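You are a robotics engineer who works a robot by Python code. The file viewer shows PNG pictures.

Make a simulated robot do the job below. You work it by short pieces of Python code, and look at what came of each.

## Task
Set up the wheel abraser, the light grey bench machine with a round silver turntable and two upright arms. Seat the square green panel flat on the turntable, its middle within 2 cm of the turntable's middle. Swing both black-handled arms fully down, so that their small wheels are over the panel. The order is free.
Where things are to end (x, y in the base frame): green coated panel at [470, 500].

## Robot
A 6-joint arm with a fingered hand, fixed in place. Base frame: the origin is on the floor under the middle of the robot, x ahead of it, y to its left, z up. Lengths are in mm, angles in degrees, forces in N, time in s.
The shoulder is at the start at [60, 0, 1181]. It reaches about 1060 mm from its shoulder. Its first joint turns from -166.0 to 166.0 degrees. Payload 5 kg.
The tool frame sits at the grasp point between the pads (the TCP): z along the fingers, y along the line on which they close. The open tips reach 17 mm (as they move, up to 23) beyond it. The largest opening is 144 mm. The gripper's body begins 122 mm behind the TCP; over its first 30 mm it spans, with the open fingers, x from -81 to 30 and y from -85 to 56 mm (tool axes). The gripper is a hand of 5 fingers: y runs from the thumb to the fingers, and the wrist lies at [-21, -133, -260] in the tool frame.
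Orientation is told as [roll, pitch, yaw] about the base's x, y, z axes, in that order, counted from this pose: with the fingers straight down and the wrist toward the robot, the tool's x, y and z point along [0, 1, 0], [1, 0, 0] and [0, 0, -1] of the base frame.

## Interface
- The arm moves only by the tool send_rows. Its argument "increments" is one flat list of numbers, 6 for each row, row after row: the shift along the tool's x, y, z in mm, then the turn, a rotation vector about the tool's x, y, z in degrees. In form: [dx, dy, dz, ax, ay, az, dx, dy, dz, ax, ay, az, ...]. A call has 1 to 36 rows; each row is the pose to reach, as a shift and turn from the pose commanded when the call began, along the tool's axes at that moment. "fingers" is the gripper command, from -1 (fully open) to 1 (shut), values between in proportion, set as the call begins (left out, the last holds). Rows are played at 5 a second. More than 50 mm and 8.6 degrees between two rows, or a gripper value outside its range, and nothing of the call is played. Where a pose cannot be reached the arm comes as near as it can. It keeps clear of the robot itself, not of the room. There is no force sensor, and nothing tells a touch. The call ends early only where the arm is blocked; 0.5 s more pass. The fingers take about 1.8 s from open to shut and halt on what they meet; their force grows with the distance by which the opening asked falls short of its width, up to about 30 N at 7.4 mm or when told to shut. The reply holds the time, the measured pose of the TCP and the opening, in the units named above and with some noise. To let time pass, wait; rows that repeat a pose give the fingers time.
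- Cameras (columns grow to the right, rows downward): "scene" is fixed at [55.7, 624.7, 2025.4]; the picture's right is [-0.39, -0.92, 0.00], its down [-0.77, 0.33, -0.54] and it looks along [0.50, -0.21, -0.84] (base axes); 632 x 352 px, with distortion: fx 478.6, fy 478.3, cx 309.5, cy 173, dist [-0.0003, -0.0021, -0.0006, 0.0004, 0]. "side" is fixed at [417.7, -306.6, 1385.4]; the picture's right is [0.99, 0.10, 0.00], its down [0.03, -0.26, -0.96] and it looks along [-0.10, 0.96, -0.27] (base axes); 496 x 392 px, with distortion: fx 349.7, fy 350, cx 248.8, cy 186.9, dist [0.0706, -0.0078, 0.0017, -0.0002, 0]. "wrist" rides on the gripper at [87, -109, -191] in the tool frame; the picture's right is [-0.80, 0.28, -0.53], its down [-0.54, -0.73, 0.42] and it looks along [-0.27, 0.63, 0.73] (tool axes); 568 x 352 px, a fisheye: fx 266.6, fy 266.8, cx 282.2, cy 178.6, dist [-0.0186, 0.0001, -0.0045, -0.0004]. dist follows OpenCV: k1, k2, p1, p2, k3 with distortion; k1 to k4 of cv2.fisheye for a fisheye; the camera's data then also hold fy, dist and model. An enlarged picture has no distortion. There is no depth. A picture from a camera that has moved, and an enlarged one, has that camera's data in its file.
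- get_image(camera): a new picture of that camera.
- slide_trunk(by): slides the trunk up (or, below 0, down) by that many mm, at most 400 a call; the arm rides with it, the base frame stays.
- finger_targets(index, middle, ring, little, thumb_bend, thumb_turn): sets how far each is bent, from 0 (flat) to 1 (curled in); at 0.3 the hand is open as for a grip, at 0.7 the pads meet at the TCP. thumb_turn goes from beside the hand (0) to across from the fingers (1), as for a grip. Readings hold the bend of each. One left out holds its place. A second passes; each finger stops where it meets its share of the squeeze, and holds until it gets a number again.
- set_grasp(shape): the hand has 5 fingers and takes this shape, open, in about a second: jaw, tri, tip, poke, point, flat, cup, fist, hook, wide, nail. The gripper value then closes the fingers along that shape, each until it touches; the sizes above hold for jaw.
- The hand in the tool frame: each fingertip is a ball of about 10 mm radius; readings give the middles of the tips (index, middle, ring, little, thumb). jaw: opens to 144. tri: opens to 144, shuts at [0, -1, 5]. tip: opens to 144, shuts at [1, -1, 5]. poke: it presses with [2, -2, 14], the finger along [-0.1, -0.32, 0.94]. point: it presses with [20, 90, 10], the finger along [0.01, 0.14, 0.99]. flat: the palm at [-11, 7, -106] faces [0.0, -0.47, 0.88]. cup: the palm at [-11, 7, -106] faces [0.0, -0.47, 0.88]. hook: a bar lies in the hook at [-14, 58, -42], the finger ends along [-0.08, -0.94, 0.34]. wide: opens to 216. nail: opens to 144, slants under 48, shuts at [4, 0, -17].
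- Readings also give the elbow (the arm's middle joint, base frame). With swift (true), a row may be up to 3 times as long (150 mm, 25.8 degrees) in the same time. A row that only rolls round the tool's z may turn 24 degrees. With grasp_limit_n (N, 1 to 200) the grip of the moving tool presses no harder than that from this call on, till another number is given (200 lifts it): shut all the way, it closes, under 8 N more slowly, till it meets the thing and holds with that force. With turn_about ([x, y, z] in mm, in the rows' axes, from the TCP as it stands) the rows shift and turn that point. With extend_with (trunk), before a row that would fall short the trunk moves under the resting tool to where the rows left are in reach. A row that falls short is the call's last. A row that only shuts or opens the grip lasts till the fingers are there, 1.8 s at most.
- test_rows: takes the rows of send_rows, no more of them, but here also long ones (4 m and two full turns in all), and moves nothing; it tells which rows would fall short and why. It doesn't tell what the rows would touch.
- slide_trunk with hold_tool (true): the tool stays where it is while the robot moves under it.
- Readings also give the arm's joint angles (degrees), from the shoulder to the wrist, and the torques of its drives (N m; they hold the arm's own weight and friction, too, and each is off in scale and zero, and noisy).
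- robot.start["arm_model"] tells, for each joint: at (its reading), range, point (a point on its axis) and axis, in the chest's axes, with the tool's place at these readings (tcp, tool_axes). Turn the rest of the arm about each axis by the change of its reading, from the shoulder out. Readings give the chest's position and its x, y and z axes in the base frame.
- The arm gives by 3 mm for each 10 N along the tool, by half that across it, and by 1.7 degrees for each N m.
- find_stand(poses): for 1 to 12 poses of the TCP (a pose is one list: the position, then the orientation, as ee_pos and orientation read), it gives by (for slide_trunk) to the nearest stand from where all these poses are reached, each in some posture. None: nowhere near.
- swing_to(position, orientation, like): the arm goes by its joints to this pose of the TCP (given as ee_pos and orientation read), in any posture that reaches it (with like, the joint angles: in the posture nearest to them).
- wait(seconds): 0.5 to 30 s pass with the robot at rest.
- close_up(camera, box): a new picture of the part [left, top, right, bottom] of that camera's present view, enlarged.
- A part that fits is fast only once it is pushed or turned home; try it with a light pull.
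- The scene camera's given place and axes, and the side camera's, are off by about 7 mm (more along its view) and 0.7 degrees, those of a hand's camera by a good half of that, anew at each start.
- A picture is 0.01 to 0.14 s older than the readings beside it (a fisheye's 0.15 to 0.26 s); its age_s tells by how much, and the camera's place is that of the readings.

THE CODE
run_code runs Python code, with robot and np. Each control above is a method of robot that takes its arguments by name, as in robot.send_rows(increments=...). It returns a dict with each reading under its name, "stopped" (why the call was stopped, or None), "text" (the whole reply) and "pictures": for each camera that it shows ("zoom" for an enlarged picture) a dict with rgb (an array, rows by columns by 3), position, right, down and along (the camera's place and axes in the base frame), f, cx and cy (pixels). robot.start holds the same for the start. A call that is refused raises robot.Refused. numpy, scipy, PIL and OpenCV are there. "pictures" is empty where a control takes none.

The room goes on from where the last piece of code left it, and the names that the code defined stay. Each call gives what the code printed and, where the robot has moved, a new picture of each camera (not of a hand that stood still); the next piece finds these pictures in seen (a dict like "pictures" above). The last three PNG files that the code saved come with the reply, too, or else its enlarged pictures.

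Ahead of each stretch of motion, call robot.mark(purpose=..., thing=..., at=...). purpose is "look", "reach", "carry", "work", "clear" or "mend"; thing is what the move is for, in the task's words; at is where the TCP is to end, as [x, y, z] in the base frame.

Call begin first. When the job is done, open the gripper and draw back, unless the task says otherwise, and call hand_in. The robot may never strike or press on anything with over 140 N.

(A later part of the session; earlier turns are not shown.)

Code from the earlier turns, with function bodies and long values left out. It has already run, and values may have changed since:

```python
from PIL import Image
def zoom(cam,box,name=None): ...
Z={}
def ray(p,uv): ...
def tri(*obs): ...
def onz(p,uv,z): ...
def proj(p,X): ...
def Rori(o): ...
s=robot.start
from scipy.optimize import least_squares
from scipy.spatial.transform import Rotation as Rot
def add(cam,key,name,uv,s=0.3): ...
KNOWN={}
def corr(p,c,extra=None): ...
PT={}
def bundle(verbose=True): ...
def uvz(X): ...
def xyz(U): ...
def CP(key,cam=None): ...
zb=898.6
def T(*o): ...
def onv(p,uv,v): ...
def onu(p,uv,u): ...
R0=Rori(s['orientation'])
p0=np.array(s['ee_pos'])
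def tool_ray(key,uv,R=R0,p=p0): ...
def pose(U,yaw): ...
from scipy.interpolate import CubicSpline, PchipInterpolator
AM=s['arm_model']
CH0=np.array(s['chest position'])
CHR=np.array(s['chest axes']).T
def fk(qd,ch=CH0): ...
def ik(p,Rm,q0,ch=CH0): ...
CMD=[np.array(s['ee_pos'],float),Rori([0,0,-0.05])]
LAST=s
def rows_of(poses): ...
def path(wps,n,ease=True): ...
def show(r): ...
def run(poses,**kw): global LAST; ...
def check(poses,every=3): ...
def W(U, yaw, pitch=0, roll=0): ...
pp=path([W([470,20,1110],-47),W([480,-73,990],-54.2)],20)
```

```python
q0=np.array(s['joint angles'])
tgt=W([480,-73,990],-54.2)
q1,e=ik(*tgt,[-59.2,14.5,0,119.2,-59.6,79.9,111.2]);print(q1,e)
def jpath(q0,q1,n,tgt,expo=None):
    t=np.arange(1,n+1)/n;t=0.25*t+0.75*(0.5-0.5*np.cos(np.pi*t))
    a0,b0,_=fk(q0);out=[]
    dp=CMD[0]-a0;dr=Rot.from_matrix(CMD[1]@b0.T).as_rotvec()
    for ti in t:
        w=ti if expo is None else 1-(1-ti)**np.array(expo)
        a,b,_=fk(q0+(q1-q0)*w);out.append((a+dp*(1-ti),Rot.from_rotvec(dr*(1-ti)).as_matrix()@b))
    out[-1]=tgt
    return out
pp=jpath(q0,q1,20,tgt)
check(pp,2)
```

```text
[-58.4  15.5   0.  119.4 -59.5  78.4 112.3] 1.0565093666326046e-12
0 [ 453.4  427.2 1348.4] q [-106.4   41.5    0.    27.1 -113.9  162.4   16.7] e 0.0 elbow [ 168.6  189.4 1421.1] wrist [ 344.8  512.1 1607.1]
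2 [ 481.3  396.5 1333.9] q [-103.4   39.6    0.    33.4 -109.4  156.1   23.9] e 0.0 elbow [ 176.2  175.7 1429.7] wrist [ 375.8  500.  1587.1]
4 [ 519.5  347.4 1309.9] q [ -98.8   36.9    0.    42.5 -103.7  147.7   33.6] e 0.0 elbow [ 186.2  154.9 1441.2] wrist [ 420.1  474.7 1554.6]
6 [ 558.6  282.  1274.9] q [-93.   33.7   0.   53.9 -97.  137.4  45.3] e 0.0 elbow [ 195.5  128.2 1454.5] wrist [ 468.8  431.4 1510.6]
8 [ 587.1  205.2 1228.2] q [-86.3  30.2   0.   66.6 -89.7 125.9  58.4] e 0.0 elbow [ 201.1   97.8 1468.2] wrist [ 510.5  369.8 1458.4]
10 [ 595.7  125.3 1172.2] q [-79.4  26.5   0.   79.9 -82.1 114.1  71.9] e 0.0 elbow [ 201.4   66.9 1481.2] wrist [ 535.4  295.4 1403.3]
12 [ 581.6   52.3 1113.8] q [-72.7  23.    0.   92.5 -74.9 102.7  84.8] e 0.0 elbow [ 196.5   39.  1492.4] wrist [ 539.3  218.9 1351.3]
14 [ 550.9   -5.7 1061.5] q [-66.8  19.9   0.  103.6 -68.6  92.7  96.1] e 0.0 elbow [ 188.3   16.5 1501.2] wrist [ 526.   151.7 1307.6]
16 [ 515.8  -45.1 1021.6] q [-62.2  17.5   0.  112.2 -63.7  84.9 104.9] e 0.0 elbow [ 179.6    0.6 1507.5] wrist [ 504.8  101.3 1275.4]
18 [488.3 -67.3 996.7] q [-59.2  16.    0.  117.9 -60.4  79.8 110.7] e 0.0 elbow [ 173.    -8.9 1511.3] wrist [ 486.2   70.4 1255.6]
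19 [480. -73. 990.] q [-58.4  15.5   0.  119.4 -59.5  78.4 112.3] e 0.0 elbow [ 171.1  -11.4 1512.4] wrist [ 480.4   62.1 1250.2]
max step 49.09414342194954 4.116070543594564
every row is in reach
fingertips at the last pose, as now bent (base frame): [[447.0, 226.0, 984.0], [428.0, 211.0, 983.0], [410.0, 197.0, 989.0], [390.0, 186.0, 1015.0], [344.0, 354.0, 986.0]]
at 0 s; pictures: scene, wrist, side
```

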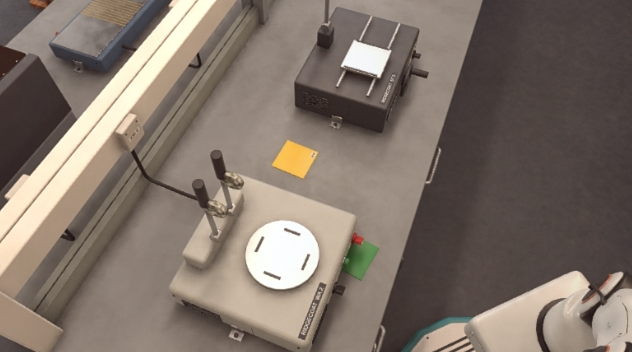

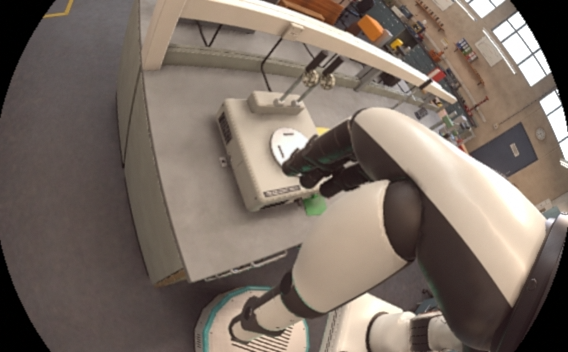

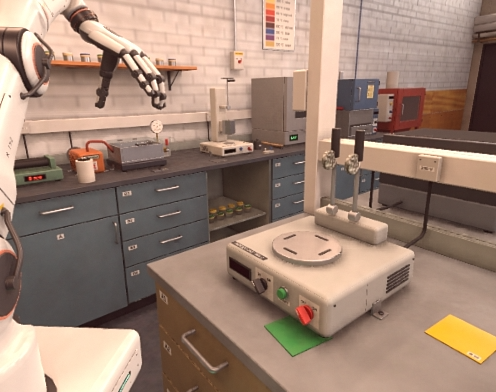

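```python
n=20;t=np.arange(1,n+1)/n;t=0.25*t+0.75*(0.5-0.5*np.cos(np.pi*t))
best=pp
for w in (0.35,0.5,0.7):
    cand=[]
    for (p,Rm),ti in zip(pp,t):
        U=uvz(p);U[0]=w*U[0]+(1-w)*(445+(480-445)*ti);cand.append((xyz(U),Rm))
    cand[-1]=tgt
    tx=robot.test_rows(increments=rows_of(cand))['text'];print(w,tx[:150])
    if tx.startswith('every'): best=cand;break
robot.mark(purpose='reach',thing='green panel',at=[float(x) for x in xyz([521,-80,922])])
r=robot.set_grasp(shape='tri');show(r)
r=run(best,fingers=-0.62)
```

```text
0.35 would fall short: row 1, 2, 3, 4, 5, 6, 7, 8, 9, 10, 11, 12, 13, 14, 15, 16, 17, 18, 19, 20 (row 1: the arm would meet the robot's body; short by 6.0 
0.5 would fall short: row 1, 2, 3, 4, 5, 6, 7, 8, 9, 10, 11, 12, 13, 14, 15, 16, 17, 18, 19, 20 (row 1: the arm would meet the robot's body; short by 4.0 
0.7 every row is in reach
fingertips at the last pose, as now bent (base frame): [[447.0, 226.0, 984.0], [428.0, 211.0, 983.0], [410.0, 197.0, 989.0], [39
t 0.9 stopped None uvz [ 445.2  435.6 1351.8] cmd [ 445.2  435.6 1352.3] ori [-0.1, -0.1, -0.1] gap 143.3
 tips [[13.0, 81.4, 5.0], [-12.9, 81.9, 5.7], [-37.1, -10.1, -76.6], [-51.8, -12.8, -81.6], [0.1, -83.0, 2.5]] bend [0.3, 0.3, 0.94, 0.93, 0.31, 0.97]
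 q [-107.2, 40.6, 0.0, 27.6, -112.5, 161.6, 17.7] tau [-0.94, -32.19, 1.13, -12.52, -2.37, -2.0, -0.25] chest [-1.4, 2.9, 1181.7]
t 6.0 stopped None uvz [479.6 -73.3 988.1] cmd [480. -73. 990.] ori [-0.1, -0.1, -54.2] gap 119.2
 tips [[12.2, 67.7, 6.0], [-13.4, 69.1, 5.6], [-35.2, -9.6, -78.4], [-52.0, -11.6, -87.9], [-0.2, -70.1, 5.2]] bend [0.38, 0.37, 0.95, 0.96, 0.36, 0.98]
 q [-58.3, 15.1, 0.0, 119.9, -59.6, 78.3, 112.3] tau [-0.81, -21.01, 1.3, -10.75, -1.88, 0.54, -0.24] chest [0.3, 1.7, 1180.8]
at 6 s; pictures: scene, wrist, side
```

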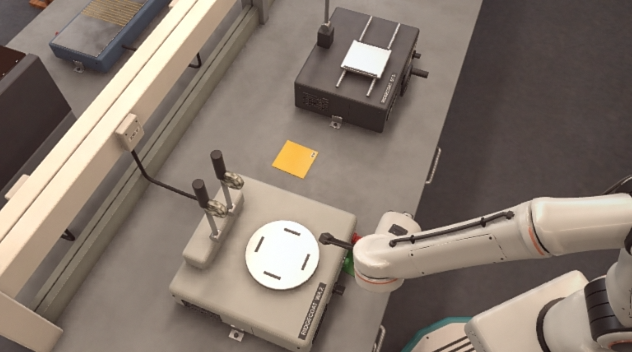

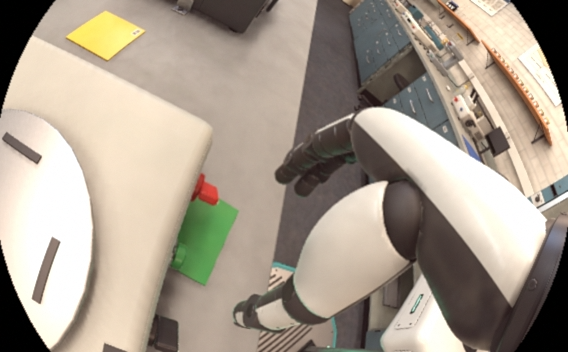

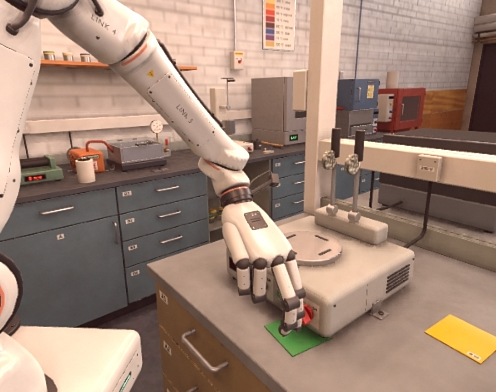

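```python
S1=LAST
Z['w1_panel']=zoom('wrist',[150,170,270,290],'w1_panel.png')
Z['w1_tt']=zoom('wrist',[0,120,120,320],'w1_tt.png')
Z['sd_h1']=zoom('side',[250,280,335,360],'sd_h1.png')
def tipsof(r): return np.array(r['ee_pos'])+np.array(r['fingertips'])@Rori(r['orientation']).T
print(proj(CP('w1_panel'),[PT['A'],PT['B'],PT['btn']]))
print(proj(CP('w1_tt'),[PT[k] for k in ['r_f','r_b','f_l','f_r']]))
print(proj(CP('sd_h1'),tipsof(S1)))
```

```text
[[437.2 174.7]
 [277.8 503.9]
 [182.8 380.9]]
[[181.9  70.1]
 [ 66.5  29.1]
 [122.8 263.9]
 [210.7 161.3]]
[[259.2 221.3]
 [203.  246.3]
 [ 34.9 -48.6]
 [ -8.  -62.8]
 [ 36.8  49.2]]
at 6 s; pictures: w1_panel.png, w1_tt.png, sd_h1.png
```

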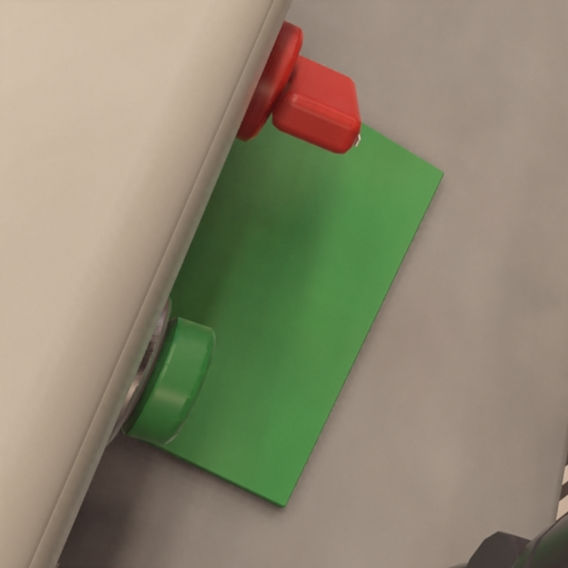

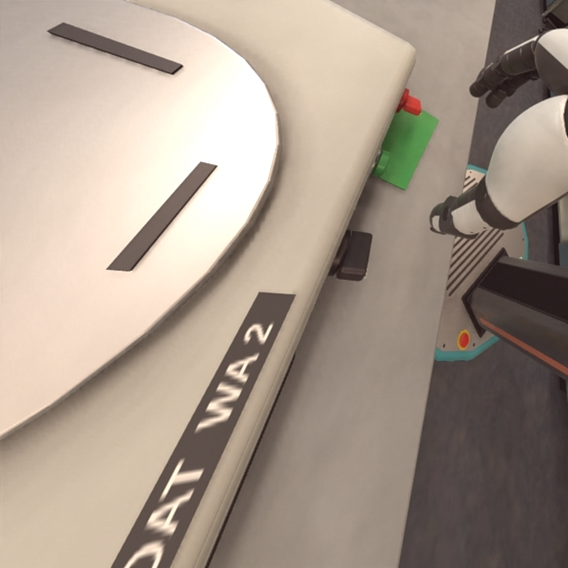

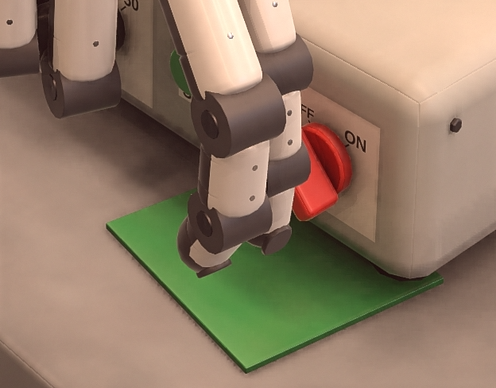

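```python
add('wrist','w1_panel','A',(444,173),.2);add('wrist','w1_panel','B',(285.5,503.5),.2);add('wrist','w1_panel','btn',(192,385),.8)
for n_,uv in [('r_f',(178,68.5)),('r_b',(56,28)),('f_l',(119.5,269)),('f_r',(208.5,164.5))]: add('wrist','w1_tt',n_,uv,.6)
t1=tipsof(S1);KNOWN['t1m']=(t1[1],.6);add('side','sd_h1','t1m',(202,245),.5)
bundle()
Z['w1_tips']=zoom('wrist',[255,150,335,215],'w1_tips.png')
Z['w1_th']=zoom('wrist',[220,270,310,345],'w1_th.png')
print(proj(CP('w1_tips'),t1[:2]),proj(CP('w1_th'),t1[4]))
```

```text
cost 14.284712531330165 157
scene [ 1.2  0.3 -5. ] [0.13, 0.41, -0.02]
side [2.2 0.8 2.8] [-0.0, -0.3, 0.56]
wrist [-0.8 -3.   4.8] [-0.23, 0.43, -0.05]
A [437.5 257.6 903.4] uv [ 491.5 -127.2  903.4] +- [0.8 1.1 1. ]
B [379.5 338.5 903.4] uv [507.7 -29.  903.4] +- [0.8 1.  1. ]
b_l [ 500.6  557.7 1018. ] uv [ 748.3   40.4 1018. ] +- [1.  1.3 1. ]
b_r [ 528.7  529.2 1018.1] uv [ 748.1    0.4 1018.1] +- [1.  1.3 1. ]
btn [412.2 363.4 964.3] uv [548.4 -34.5 964.3] +- [0.8 1.1 1.3]
f_l [ 419.6  477.1 1018. ] uv [ 634.    40.7 1018. ] +- [0.7 1.1 1. ]
f_r [ 447.4  449.2 1018. ] uv [ 634.     1.3 1018. ] +- [0.7 1.1 1. ]
hL [ 548.2  626.4 1286.7] uv [ 830.5   55.3 1286.7] +- [1.  1.4 1.2]
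hR [ 597.6  576.8 1286.7] uv [ 830.4  -14.7 1286.7] +- [1.  1.5 1.2]
l_b [ 448.   557.6 1018.1] uv [ 711.1   77.5 1018.1] +- [1.  1.2 1. ]
l_f [ 419.7  529.5 1018.1] uv [ 671.1   77.6 1018.1] +- [0.9 1.2 1. ]
r_b [ 528.6  477.5 1018. ] uv [ 711.4  -36.1 1018. ] +- [0.9 1.2 1. ]
r_f [ 500.5  448.7 1018.1] uv [ 671.2  -36.7 1018.1] +- [0.8 1.1 1. ]
TT [ 474.1  503.3 1018.1] [ 691.2   20.6 1018.1]
[[206.  243.4]
 [345.3 328.4]] [[196.6 294.4]]
at 6 s; pictures: w1_tips.png, w1_th.png
```

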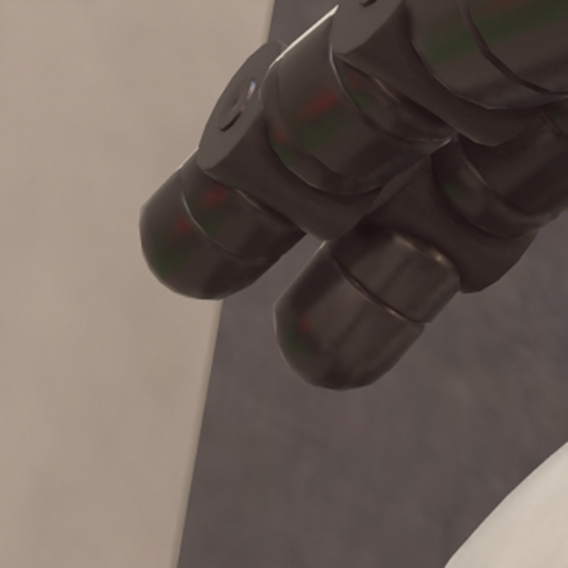

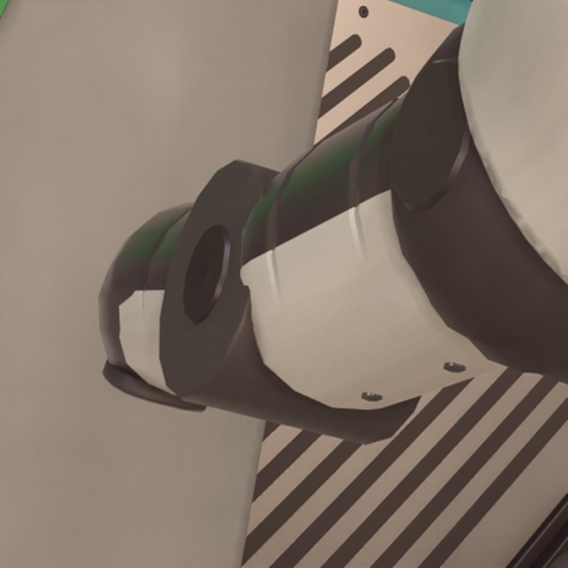

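```python
KNOWN['t1i']=(t1[0],.8);KNOWN['t1t']=(t1[4],.8)
add('wrist','w1_tips','t1i',(206,232),.5);add('wrist','w1_tips','t1m',(339,324),.5);add('wrist','w1_th','t1t',(187,298),.7)
bundle()
print('edge',[uvz(onz(CP(k),uv,897)) for k,uv in [('w1_tips',(274,0)),('w1_tips',(177,567)),('w1_th',(338,0)),('w1_th',(241,567)),('sc_panel',(500,170))]])
print('face top',[uvz(onz(CP('w1_panel'),uv,985)) for uv in [(292,0),(55,567)]])
print('btn face',[uvz(onz(CP('w1_panel'),uv,965)) for uv in [(215,335),(172,440)]])
print('red',[uvz(onz(CP('w1_panel'),uv,965)) for uv in [(355,80),(361,135),(300,28)]])
```

```text
cost 16.5622338544648 169
scene [ 1.3  0.4 -4.3] [0.11, 0.45, 0.0]
side [2.4 0.7 2.8] [-0.04, -0.33, 0.63]
wrist [-0.5 -2.9  5.4] [-0.3, 0.44, -0.05]
A [436.8 257.1 903.2] uv [ 490.6 -127.1  903.2] +- [0.6 0.7 0.9]
B [378.9 338.  903.2] uv [506.9 -29.  903.2] +- [0.6 0.7 0.9]
b_l [ 500.1  557.  1017.7] uv [ 747.5   40.2 1017.7] +- [0.9 1.1 0.9]
b_r [ 528.2  528.5 1017.8] uv [ 747.2    0.2 1017.8] +- [0.9 1.1 0.9]
btn [411.6 362.8 964.2] uv [547.6 -34.5 964.2] +- [0.7 0.8 1.2]
f_l [ 419.1  476.4 1017.7] uv [ 633.3   40.5 1017.7] +- [0.6 0.8 0.9]
f_r [ 446.9  448.6 1017.7] uv [ 633.2    1.1 1017.7] +- [0.6 0.8 0.9]
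hL [ 548.   625.6 1286.1] uv [ 829.9   54.9 1286.1] +- [1.  1.3 1.1]
hR [ 597.3  576.  1286.1] uv [ 829.7  -15.1 1286.1] +- [1.  1.3 1.1]
l_b [ 447.6  556.9 1017.8] uv [ 710.3   77.3 1017.8] +- [0.9 1.  0.9]
l_f [ 419.3  528.8 1017.8] uv [ 670.4   77.5 1017.8] +- [0.8 1.  0.9]
r_b [ 528.1  476.7 1017.7] uv [ 710.5  -36.3 1017.7] +- [0.8 1.  0.9]
r_f [ 500.   447.9 1017.8] uv [ 670.3  -36.8 1017.8] +- [0.7 0.8 0.9]
TT [ 473.7  502.6 1017.7] [ 690.3   20.5 1017.7]
edge [array([ 429.2, -284.7,  897. ]), array([ 429.5, -137.7,  897. ]), array([429.8, -74. , 897. ]), array([429.9,  27.2, 897. ]), array([ 430.8, -129.4,  897. ])]
face top [array([ 559.8, -107.7,  985. ]), array([560. ,   0.6, 985. ])]
btn face [array([546.9, -44.1, 965. ]), array([547.4, -24.3, 965. ])]
red [array([ 537.8, -107.9,  965. ]), array([532.5, -95.5, 965. ]), array([ 553.5, -114.6,  965. ])]
at 6 s; pictures: none, as the robot has not moved
```

```python
pp=path([W([508,-79.6,945],-54.4),W([517.5,-81.2,917.5],-54.4)],8)
r=run(pp)
print(uvz(tipsof(r)))
Z['w2_panel']=zoom('wrist',[190,130,350,345],'w2_panel.png')
Z['sd_h2']=zoom('side',[250,280,335,365],'sd_h2.png')
```

```text
t 8.0 stopped None uvz [518.7 -82.9 916.7] cmd [517.5 -81.2 917.5] ori [-0.3, -0.3, -54.2] gap 119.2
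 tips [[12.2, 67.7, 6.0], [-13.4, 69.5, 5.0], [-35.2, -9.6, -78.4], [-52.0, -11.6, -87.9], [-0.2, -70.1, 5.2]] bend [0.38, 0.37, 0.95, 0.96, 0.36, 0.98]
 q [-56.2, 27.9, 0.0, 113.8, -60.3, 71.0, 118.3] tau [-1.45, -23.56, 0.87, -9.82, -1.72, 0.61, -0.23] chest [0.4, 1.9, 1180.8]
[[ 519.9 -151.7  911. ]
 [ 494.4 -149.4  912.1]
 [ 486.   -67.4  995.2]
 [ 469.8  -62.7 1004.8]
 [ 529.7  -13.7  911.1]]
at 8 s; pictures: scene, wrist, side, w2_panel.png, sd_h2.png
```

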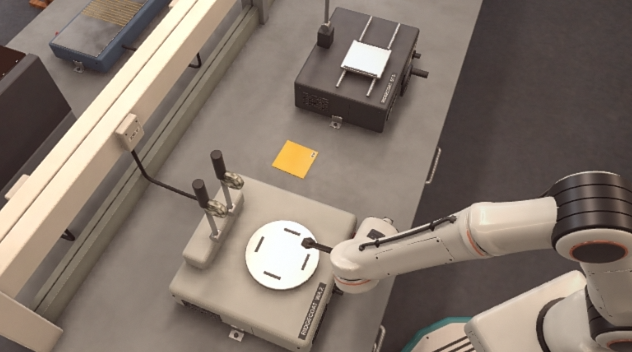

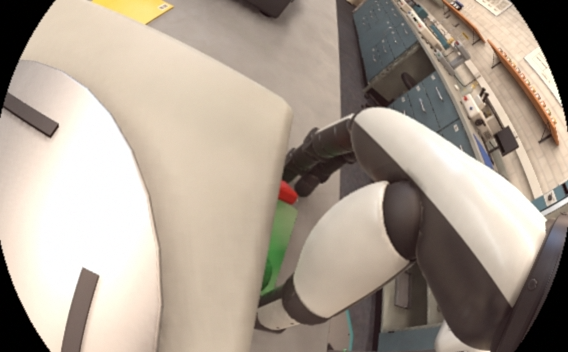

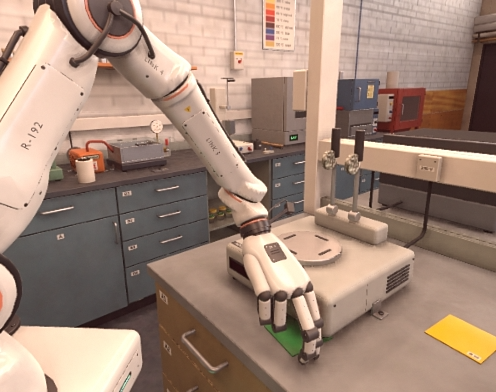

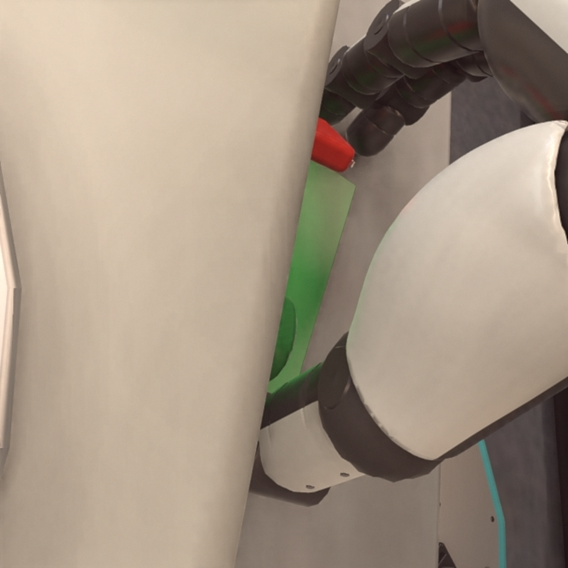

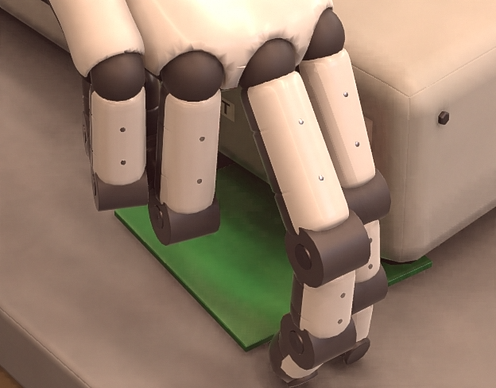

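```python
r=run([W([517.3,-80.6,916.5],-54.4),W([517.3,-80.4,916.2],-54.4),W([517.3,-80.4,916.2],-54.4)],fingers=-0.2,grasp_limit_n=9)
print(uvz(tipsof(r)))
Z['w3_panel']=zoom('wrist',[230,130,330,260],'w3_panel.png')
Z['sd_h3']=zoom('side',[265,305,335,365],'sd_h3.png')
```

```text
t 9.1 stopped None uvz [518.  -80.8 917.4] cmd [517.3 -80.4 916.2] ori [0.1, 0.0, -54.2] gap 84.2
 tips [[12.1, 51.5, 6.0], [-11.9, 54.7, 5.3], [-35.2, -10.7, -83.4], [-50.6, -11.1, -92.3], [0.3, -51.2, 4.3]] bend [0.46, 0.46, 0.97, 0.98, 0.47, 1.0]
 q [-56.3, 27.7, 0.0, 114.0, -60.0, 70.6, 118.4] tau [-0.3, -22.23, 1.13, -7.43, -1.33, 0.58, -0.37] chest [0.2, 1.9, 1180.8]
[[ 521.7 -133.6  911.4]
 [ 497.5 -132.9  912.1]
 [ 484.8  -64.6 1000.7]
 [ 469.6  -61.7 1009.6]
 [ 526.4  -30.3  913.1]]
at 9 s; pictures: scene, wrist, side, w3_panel.png, sd_h3.png
```

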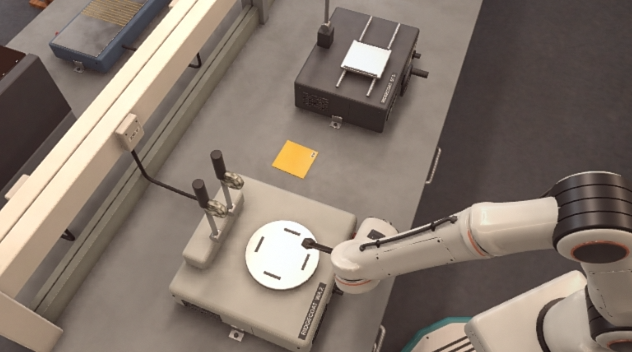

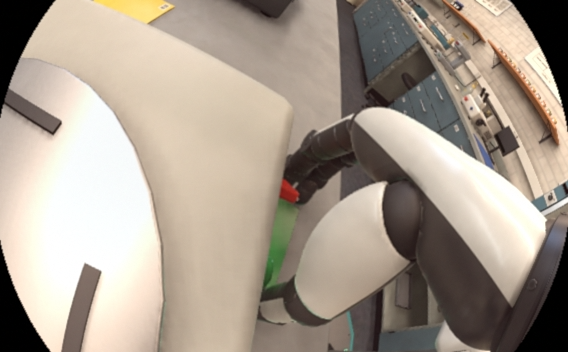

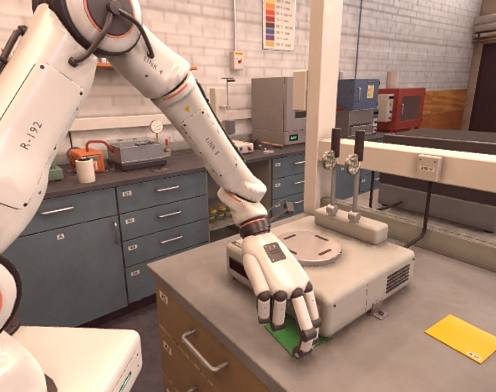

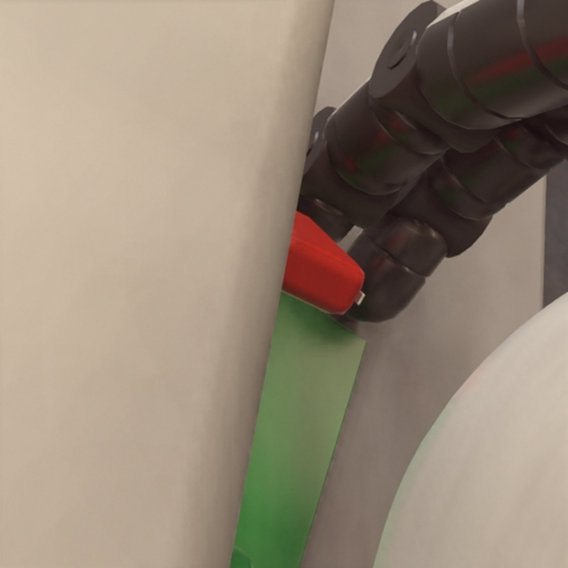

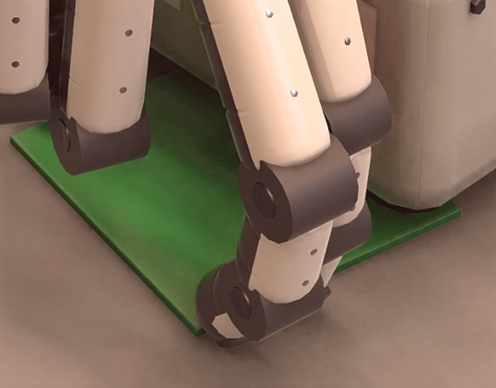

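```python
print('A',uvz(onz(CP('w3_panel'),(366,341),903)),'B',uvz(onz(CP('sd_h3'),(10,137),903)),'C',uvz(onz(CP('sd_h3'),(461,208),903)))
robot.mark(purpose='work',thing='green panel',at=[float(x) for x in xyz([413.5,-84,916])])
pp=path([W([485,-81.5,915.7],-54.4)],7)
r=run(pp)
print(uvz(tipsof(r)))
Z['w4_panel']=zoom('wrist',[200,140,340,330],'w4_panel.png')
Z['sd_h4']=zoom('side',[240,300,335,380],'sd_h4.png')
```

```text
A [ 491.3 -126.9  903. ] B [506.9 -28.8 903. ] C [ 590.1 -142.3  903. ]
t 11.0 stopped None uvz [486.1 -83.5 917.5] cmd [485.  -81.5 915.7] ori [0.1, -0.3, -54.0] gap 86.8
 tips [[12.6, 52.6, 6.1], [-12.6, 52.8, 5.6], [-34.6, -10.0, -79.4], [-50.6, -10.8, -88.0], [-0.2, -55.5, 4.0]] bend [0.46, 0.46, 0.95, 0.96, 0.46, 1.0]
 q [-57.1, 24.3, 0.0, 119.9, -60.3, 69.0, 121.4] tau [-1.34, -20.05, 1.36, -7.08, -1.01, 1.04, -0.32] chest [0.2, 1.8, 1180.8]
[[ 490.4 -137.5  911.7]
 [ 465.4 -133.7  912.2]
 [ 453.5  -67.8  996.8]
 [ 437.8  -64.4 1005.4]
 [ 494.6  -28.7  913.2]]
at 11 s; pictures: scene, wrist, side, w4_panel.png, sd_h4.png
```

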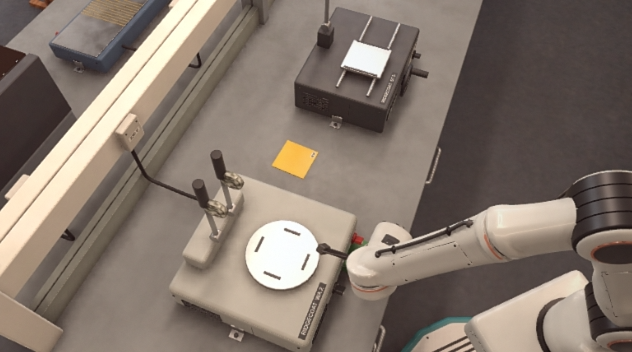

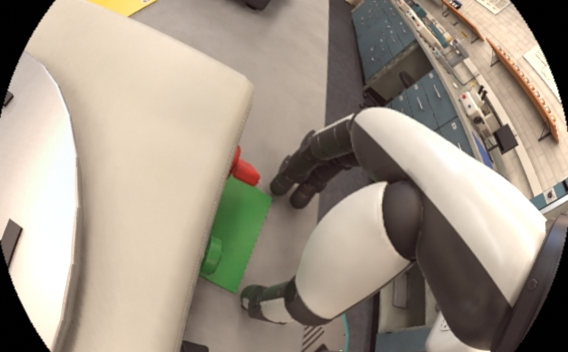

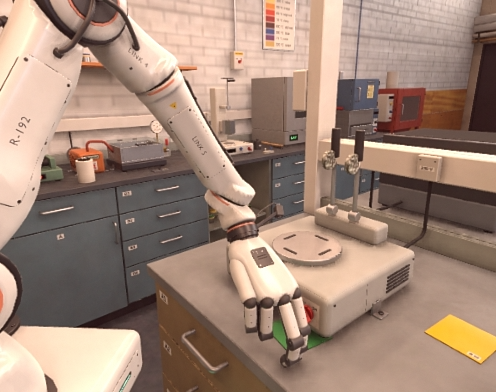

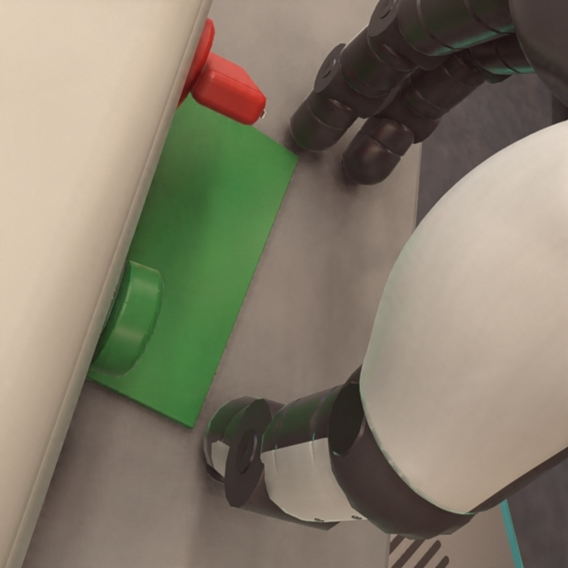

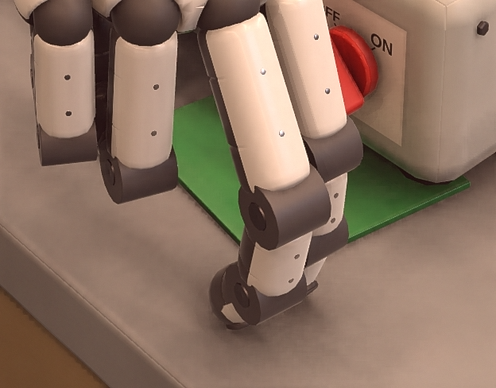

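```python
S4=LAST
print('A',uvz(onz(CP('w4_panel'),(298,158),903)),'B',uvz(onz(CP('w4_panel'),(192,426),903)),'C',uvz(onz(CP('sd_h4'),(470,180),903)))
Z['w4_tips']=zoom('wrist',[262,165,322,220],'w4_tips.png')
Z['w4_th']=zoom('wrist',[225,270,285,330],'w4_th.png')
Z['sd_h4b']=zoom('side',[272,340,312,375],'sd_h4b.png')
print(proj(CP('sd_h4b'),tipsof(S4)[:2]),proj(CP('w4_tips'),tipsof(S4)[:2]),proj(CP('w4_th'),tipsof(S4)[4]))
```

```text
A [ 490.9 -125.7  903. ] B [507.1 -28.3 903. ] C [ 590.6 -141.8  903. ]
[[296.6 172.2]
 [170.  229.4]] [[183.8 230.8]
 [345.6 335. ]] [[299.5 221.8]]
at 11 s; pictures: w4_tips.png, w4_th.png, sd_h4b.png
```

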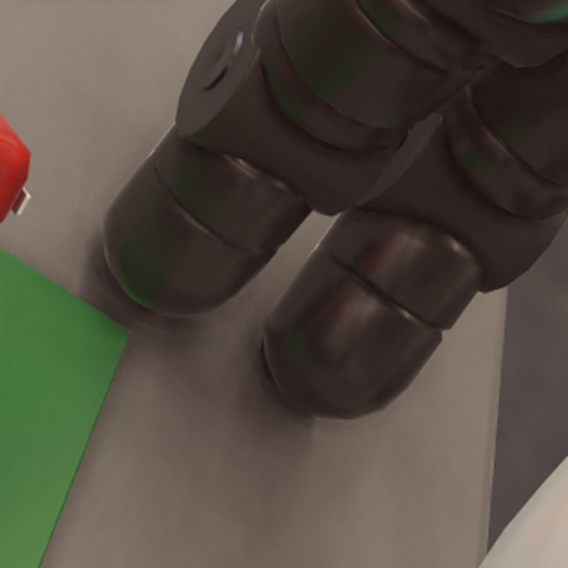

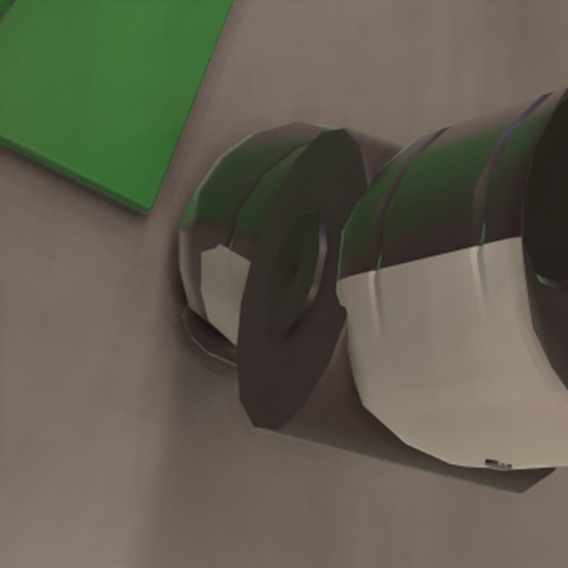

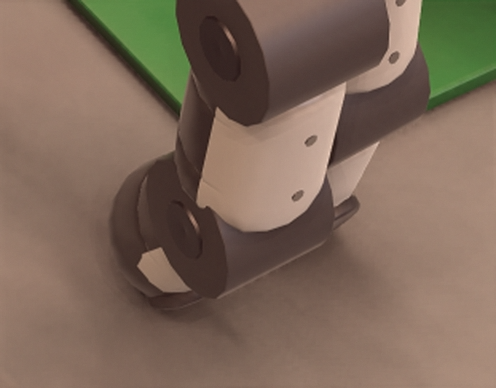

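```python
TH=np.array([0.1,-83,2.5])
def WT(U,yaw,pitch=0,roll=0,pt=TH):
    p,Rm=W(U,yaw,pitch,roll);return (p-Rm@pt,Rm)
g=WT([520,-81.7,912.8],-54.4,10,-5)
print(uvz(g[0]),uvz(g[0]+np.array([[13,81.4,5],[-13,82,5.7],[0,-72,-28],[12,-66,-50],[15,-58,-74],[-82,50,-50]])@g[1].T))
pp=path([W([486,-86,928],-54.4,2,-1),WT([512,-72,929],-54.4,9,-4.5),WT([520,-81.7,921],-54.4,10,-5),g],11)
for p,Rm in pp: print(uvz(p),uvz(p+Rm@TH))
print(robot.test_rows(increments=rows_of(pp))['text'])
robot.mark(purpose='mend',thing='green panel',at=[float(x) for x in g[0]])
r=run(pp,fingers=-1)
print(uvz(tipsof(r)))
Z['sd_h5']=zoom('side',[255,285,345,365],'sd_h5.png')
```

```text
[ 506.  -163.   922.5] [[ 506.2 -245.4  926.9]
 [ 480.9 -242.3  921.8]
 [ 513.3  -89.   943.7]
 [ 520.6  -94.2  967.8]
 [ 518.4  -99.8  992.6]
 [ 410.1 -194.5  961.7]]
[485.3 -82.6 920.2] [498.9  -0.7 917.2]
[485.8 -85.1 927. ] [499.5  -3.3 923.3]
[486.8 -90.5 930.1] [500.5  -8.7 925.5]
[ 488.1 -100.6  932.9] [501.9 -18.9 927.3]
[ 490.  -114.7  935.3] [503.8 -33.1 928.7]
[ 492.4 -130.5  936.9] [506.3 -49.  929.4]
[ 495.3 -144.7  937.8] [509.3 -63.2 929.4]
[ 498.8 -154.9  937.8] [512.8 -73.6 928.7]
[ 505.3 -162.4  932.7] [519.3 -81.1 923. ]
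[ 506.  -163.   926.9] [520.  -81.7 917.3]
[ 506.  -163.   922.5] [520.  -81.7 912.8]
every row is in reach
fingertips at the last pose, as now bent (base frame): [[517.0, 207.0, 922.0], [497.0, 192.0, 918.0], [426.0, 227.0, 992.0], [411.0, 218.0, 998.0], [444.0, 286.0, 913.0]]
t 13.5 stopped None uvz [ 506.3 -162.8  921.9] cmd [ 506.  -163.   922.5] ori [10.1, -4.5, -54.3] gap 137.6
 tips [[11.5, 81.9, 5.7], [-13.4, 81.7, 5.3], [-34.6, -10.0, -79.4], [-50.6, -10.8, -88.0], [0.0, -83.9, 2.7]] bend [0.3, 0.3, 0.95, 0.96, 0.32, 0.97]
 q [-50.3, 23.0, 0.0, 125.2, -75.1, 61.4, 136.8] tau [-0.82, -19.96, 1.71, -7.5, -1.46, 0.88, -0.38] chest [0.5, 1.6, 1180.9]
[[ 505.2 -245.6  924.7]
 [ 480.9 -241.8  920.8]
 [ 461.5 -139.6  993. ]
 [ 444.6 -135.6  998.6]
 [ 520.2  -80.5  912.7]]
at 14 s; pictures: scene, wrist, side, sd_h5.png
```

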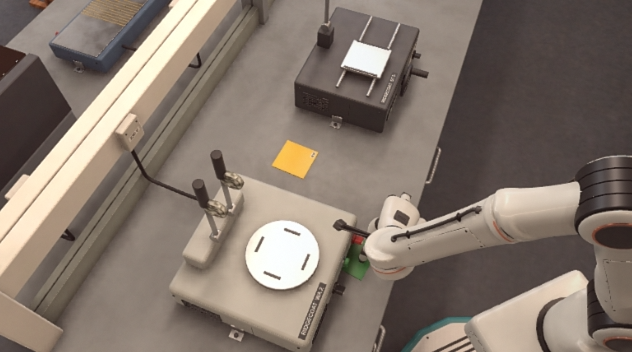

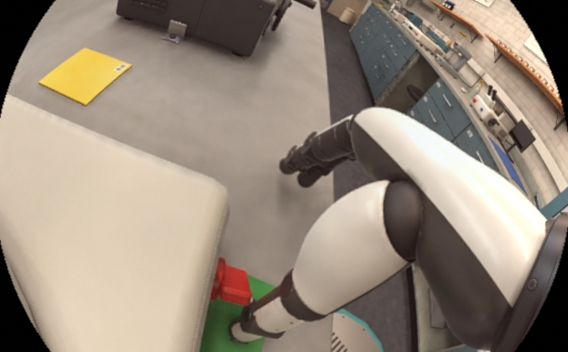

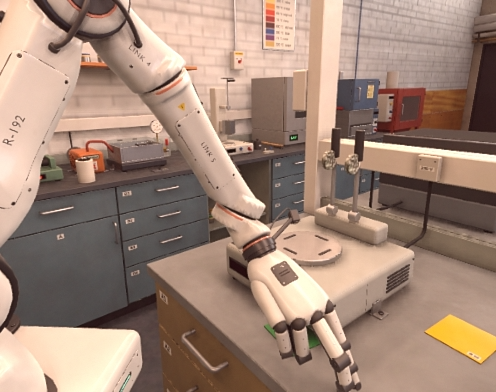

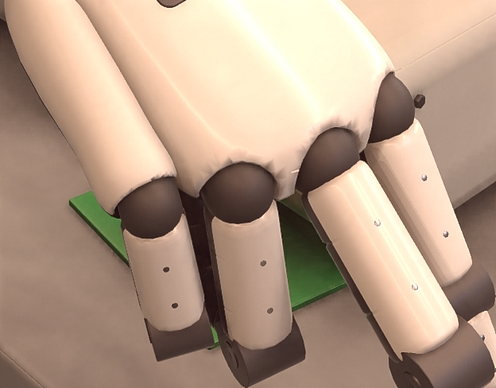

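```python
robot.mark(purpose='work',thing='green panel',at=[float(x) for x in WT([445,-81.7,911.6],-54.4,10,-5)[0]])
pp=[WT([520,-81.7,911.6],-54.4,10,-5)]+[WT([520-d,-81.7,911.6],-54.4,10,-5) for d in (2,6,12,18,24,28,30)]
r=run(pp)
print(uvz(tipsof(r)))
Z['w6_panel']=zoom('wrist',[170,240,300,352],'w6_panel.png')
Z['sd_h6']=zoom('side',[235,295,335,380],'sd_h6.png')
```

```text
t 15.6 stopped None uvz [ 476.4 -166.   921.2] cmd [ 476.  -163.   921.3] ori [10.1, -4.4, -54.3] gap 134.3
 tips [[11.5, 81.9, 5.7], [-13.4, 81.7, 5.3], [-34.6, -10.0, -79.4], [-50.6, -10.8, -88.0], [-1.6, -79.1, 3.4]] bend [0.3, 0.3, 0.95, 0.96, 0.35, 0.97]
 q [-50.2, 19.9, 0.0, 130.6, -76.1, 59.8, 139.8] tau [-1.71, -19.46, 1.35, -7.08, -1.38, 1.01, -0.33] chest [0.4, 1.5, 1180.7]
[[ 475.3 -248.8  923.9]
 [ 451.  -244.9  919.9]
 [ 431.5 -142.9  992.3]
 [ 414.7 -138.9  997.9]
 [ 488.1  -88.2  911.5]]
at 16 s; pictures: scene, wrist, side, w6_panel.png, sd_h6.png
```

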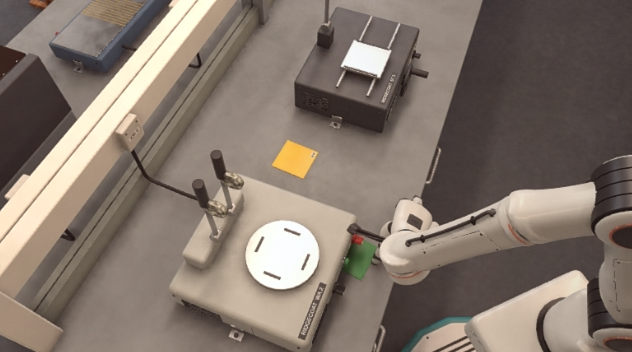

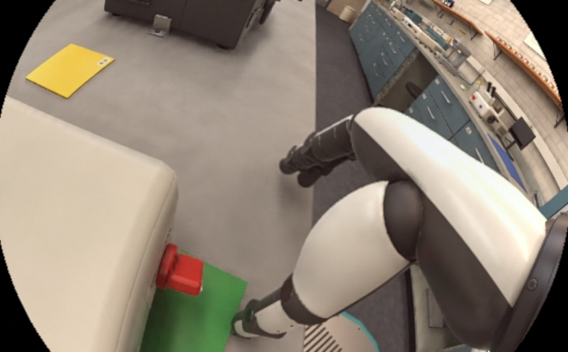

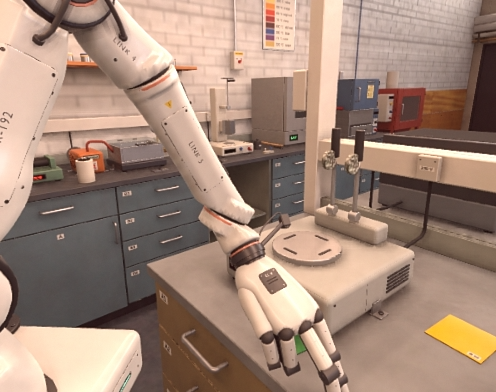

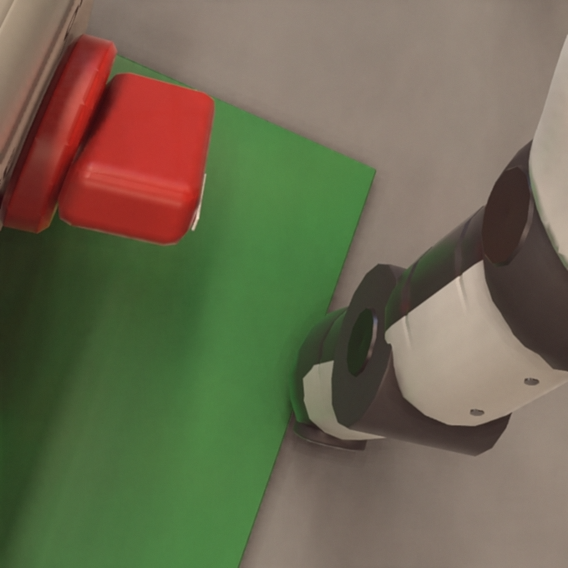

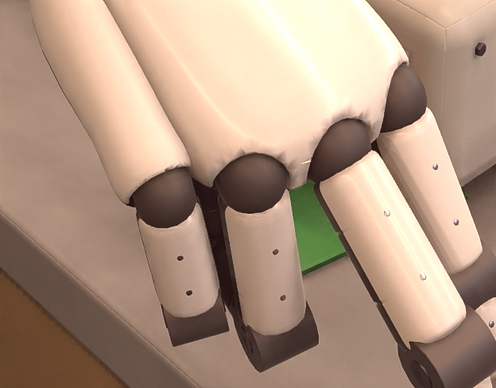

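```python
S6=LAST
print('A',uvz(onz(CP('w6_panel'),(375,169),903)),'front',uvz(onz(CP('w6_panel'),(238,567),903)),'right',uvz(onz(CP('w6_panel'),(118,55),903)))
Z['sc_p6']=zoom('scene',[325,225,405,290],'sc_p6.png')
im=Image.open('sd_foot.png').convert('RGB');a=np.array(im).astype(float)
a=np.clip((a/255)**0.5*255*1.2,0,255).astype(np.uint8)
Image.fromarray(a).crop((150,160,420,330)).resize((1080,680),Image.BICUBIC).save('foot_b.png')
a=np.array(Image.open('sd_mach.png').convert('RGB')).astype(float)
a=np.clip((a/255)**0.6*255*1.1,0,255).astype(np.uint8)
Image.fromarray(a).crop((130,130,480,340)).resize((1050,630),Image.BICUBIC).save('mach_b.png')
```

```text
A [ 490.8 -126.1  903. ] front [502.  -55.1 903. ] right [ 552.7 -135.9  903. ]
at 18 s; pictures: sc_p6.png, foot_b.png, mach_b.png
```

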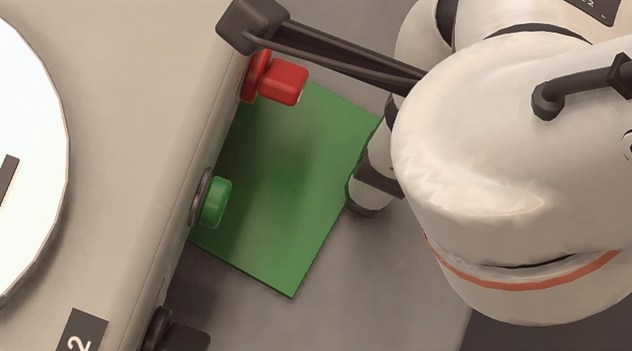

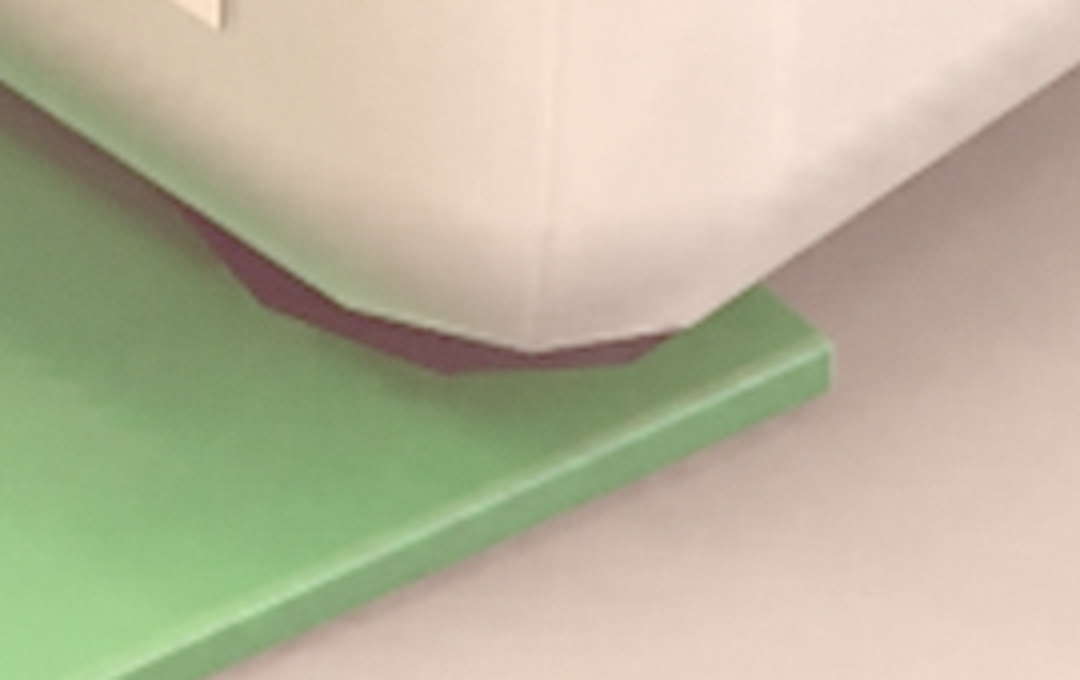

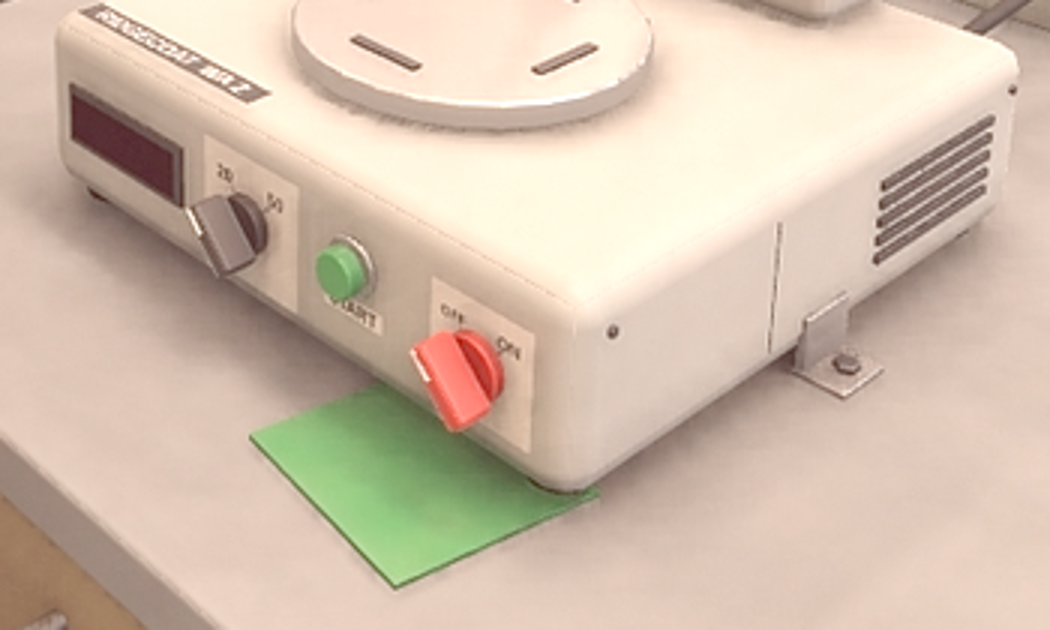

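```python
robot.mark(purpose='mend',thing='green panel',at=[float(x) for x in WT([523,-80.5,908],-54.4,12,-6)[0]])
pp=path([WT([493,-81,919],-54.4,10.5,-5.2),WT([516,-80.5,921],-54.4,12,-6),WT([523,-80.5,916],-54.4,12,-6)],6)+[WT([523,-80.5,z],-54.4,12,-6) for z in (912,909.5,908)]
r=run(pp,fingers=-1,grasp_limit_n=200)
print(uvz(tipsof(r)))
Z['w7_panel']=zoom('wrist',[190,250,300,352],'w7_panel.png')
```

```text
t 20.0 stopped None uvz [ 509.5 -163.3  921.1] cmd [ 509.  -161.6  919.1] ori [12.1, -4.6, -54.3] gap 140.4
 tips [[11.5, 81.9, 5.7], [-13.4, 81.7, 5.3], [-34.6, -10.0, -79.4], [-51.0, -11.0, -87.2], [-0.5, -83.3, 2.9]] bend [0.3, 0.3, 0.95, 0.96, 0.27, 0.97]
 q [-50.7, 23.0, 0.0, 125.9, -76.9, 60.4, 140.5] tau [-1.43, -17.82, 0.78, -7.29, -1.13, 0.28, -0.53] chest [-0.4, 0.8, 1181.1]
[[ 508.5 -246.1  924.5]
 [ 484.4 -242.3  919.7]
 [ 462.2 -139.7  990.5]
 [ 445.  -135.5  994.5]
 [ 523.   -81.6  911.5]]
at 20 s; pictures: scene, wrist, side, w7_panel.png
```

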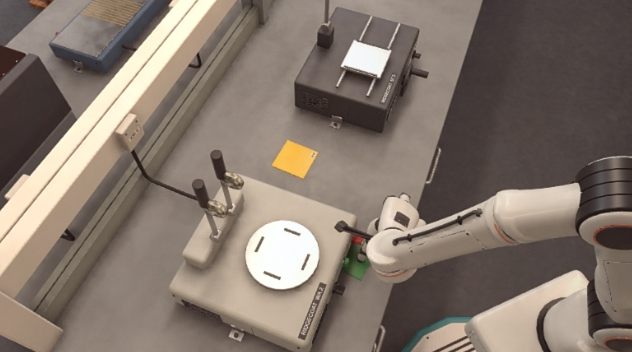

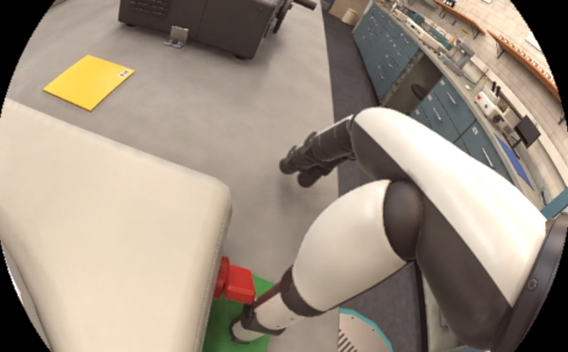

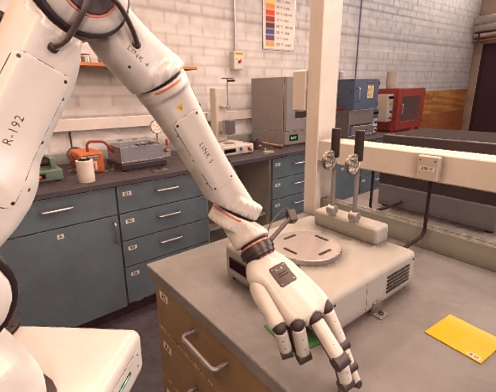

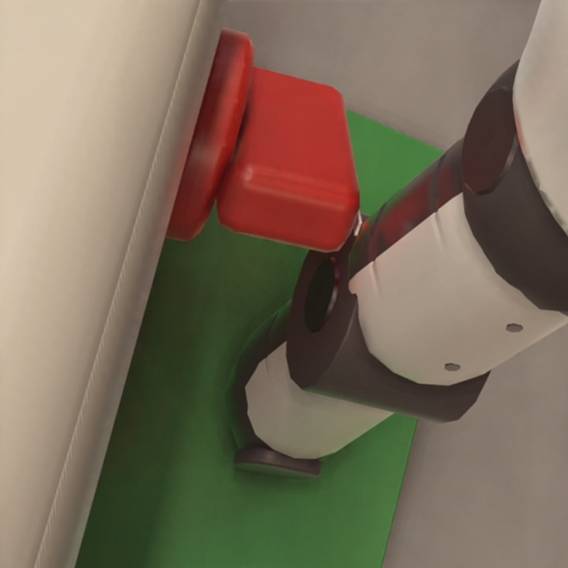

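```python
robot.mark(purpose='work',thing='green panel',at=[float(x) for x in WT([450,-80.5,908],-54.4,12,-6)[0]])
r=run([WT([523-d,-80.5,907.7],-54.4,12,-6) for d in (2,6,11,14)])
print(uvz(tipsof(r)))
Z['w8_panel']=zoom('wrist',[190,250,300,352],'w8_panel.png')
Z['sd_h8']=zoom('side',[235,295,335,380],'sd_h8.png')
def green_corner(key,box,z=903):
    pass
print(proj(CP('sd_h8'),[PT['A'],PT['B']]))
```

```text
t 21.3 stopped None uvz [ 498.7 -161.7  919.6] cmd [ 495.  -161.6  918.8] ori [12.5, -4.9, -54.7] gap 142.5
 tips [[11.5, 81.9, 5.7], [-13.4, 81.7, 5.3], [-34.6, -10.0, -79.4], [-51.0, -11.0, -87.2], [2.5, -84.6, 1.6]] bend [0.3, 0.3, 0.95, 0.96, 0.27, 0.93]
 q [-51.3, 21.9, 0.0, 128.1, -77.5, 60.5, 142.5] tau [-0.8, -16.95, 1.14, -4.88, -0.97, 1.27, -0.95] chest [-0.8, 2.2, 1181.2]
[[ 497.2 -244.5  923.5]
 [ 473.1 -240.6  918.5]
 [ 451.2 -137.4  988.5]
 [ 434.  -133.1  992.5]
 [ 515.7  -79.2  911.4]]
[[280.5 280.4]
 [149.1 142.9]]
at 21 s; pictures: scene, wrist, side, w8_panel.png, sd_h8.png
```

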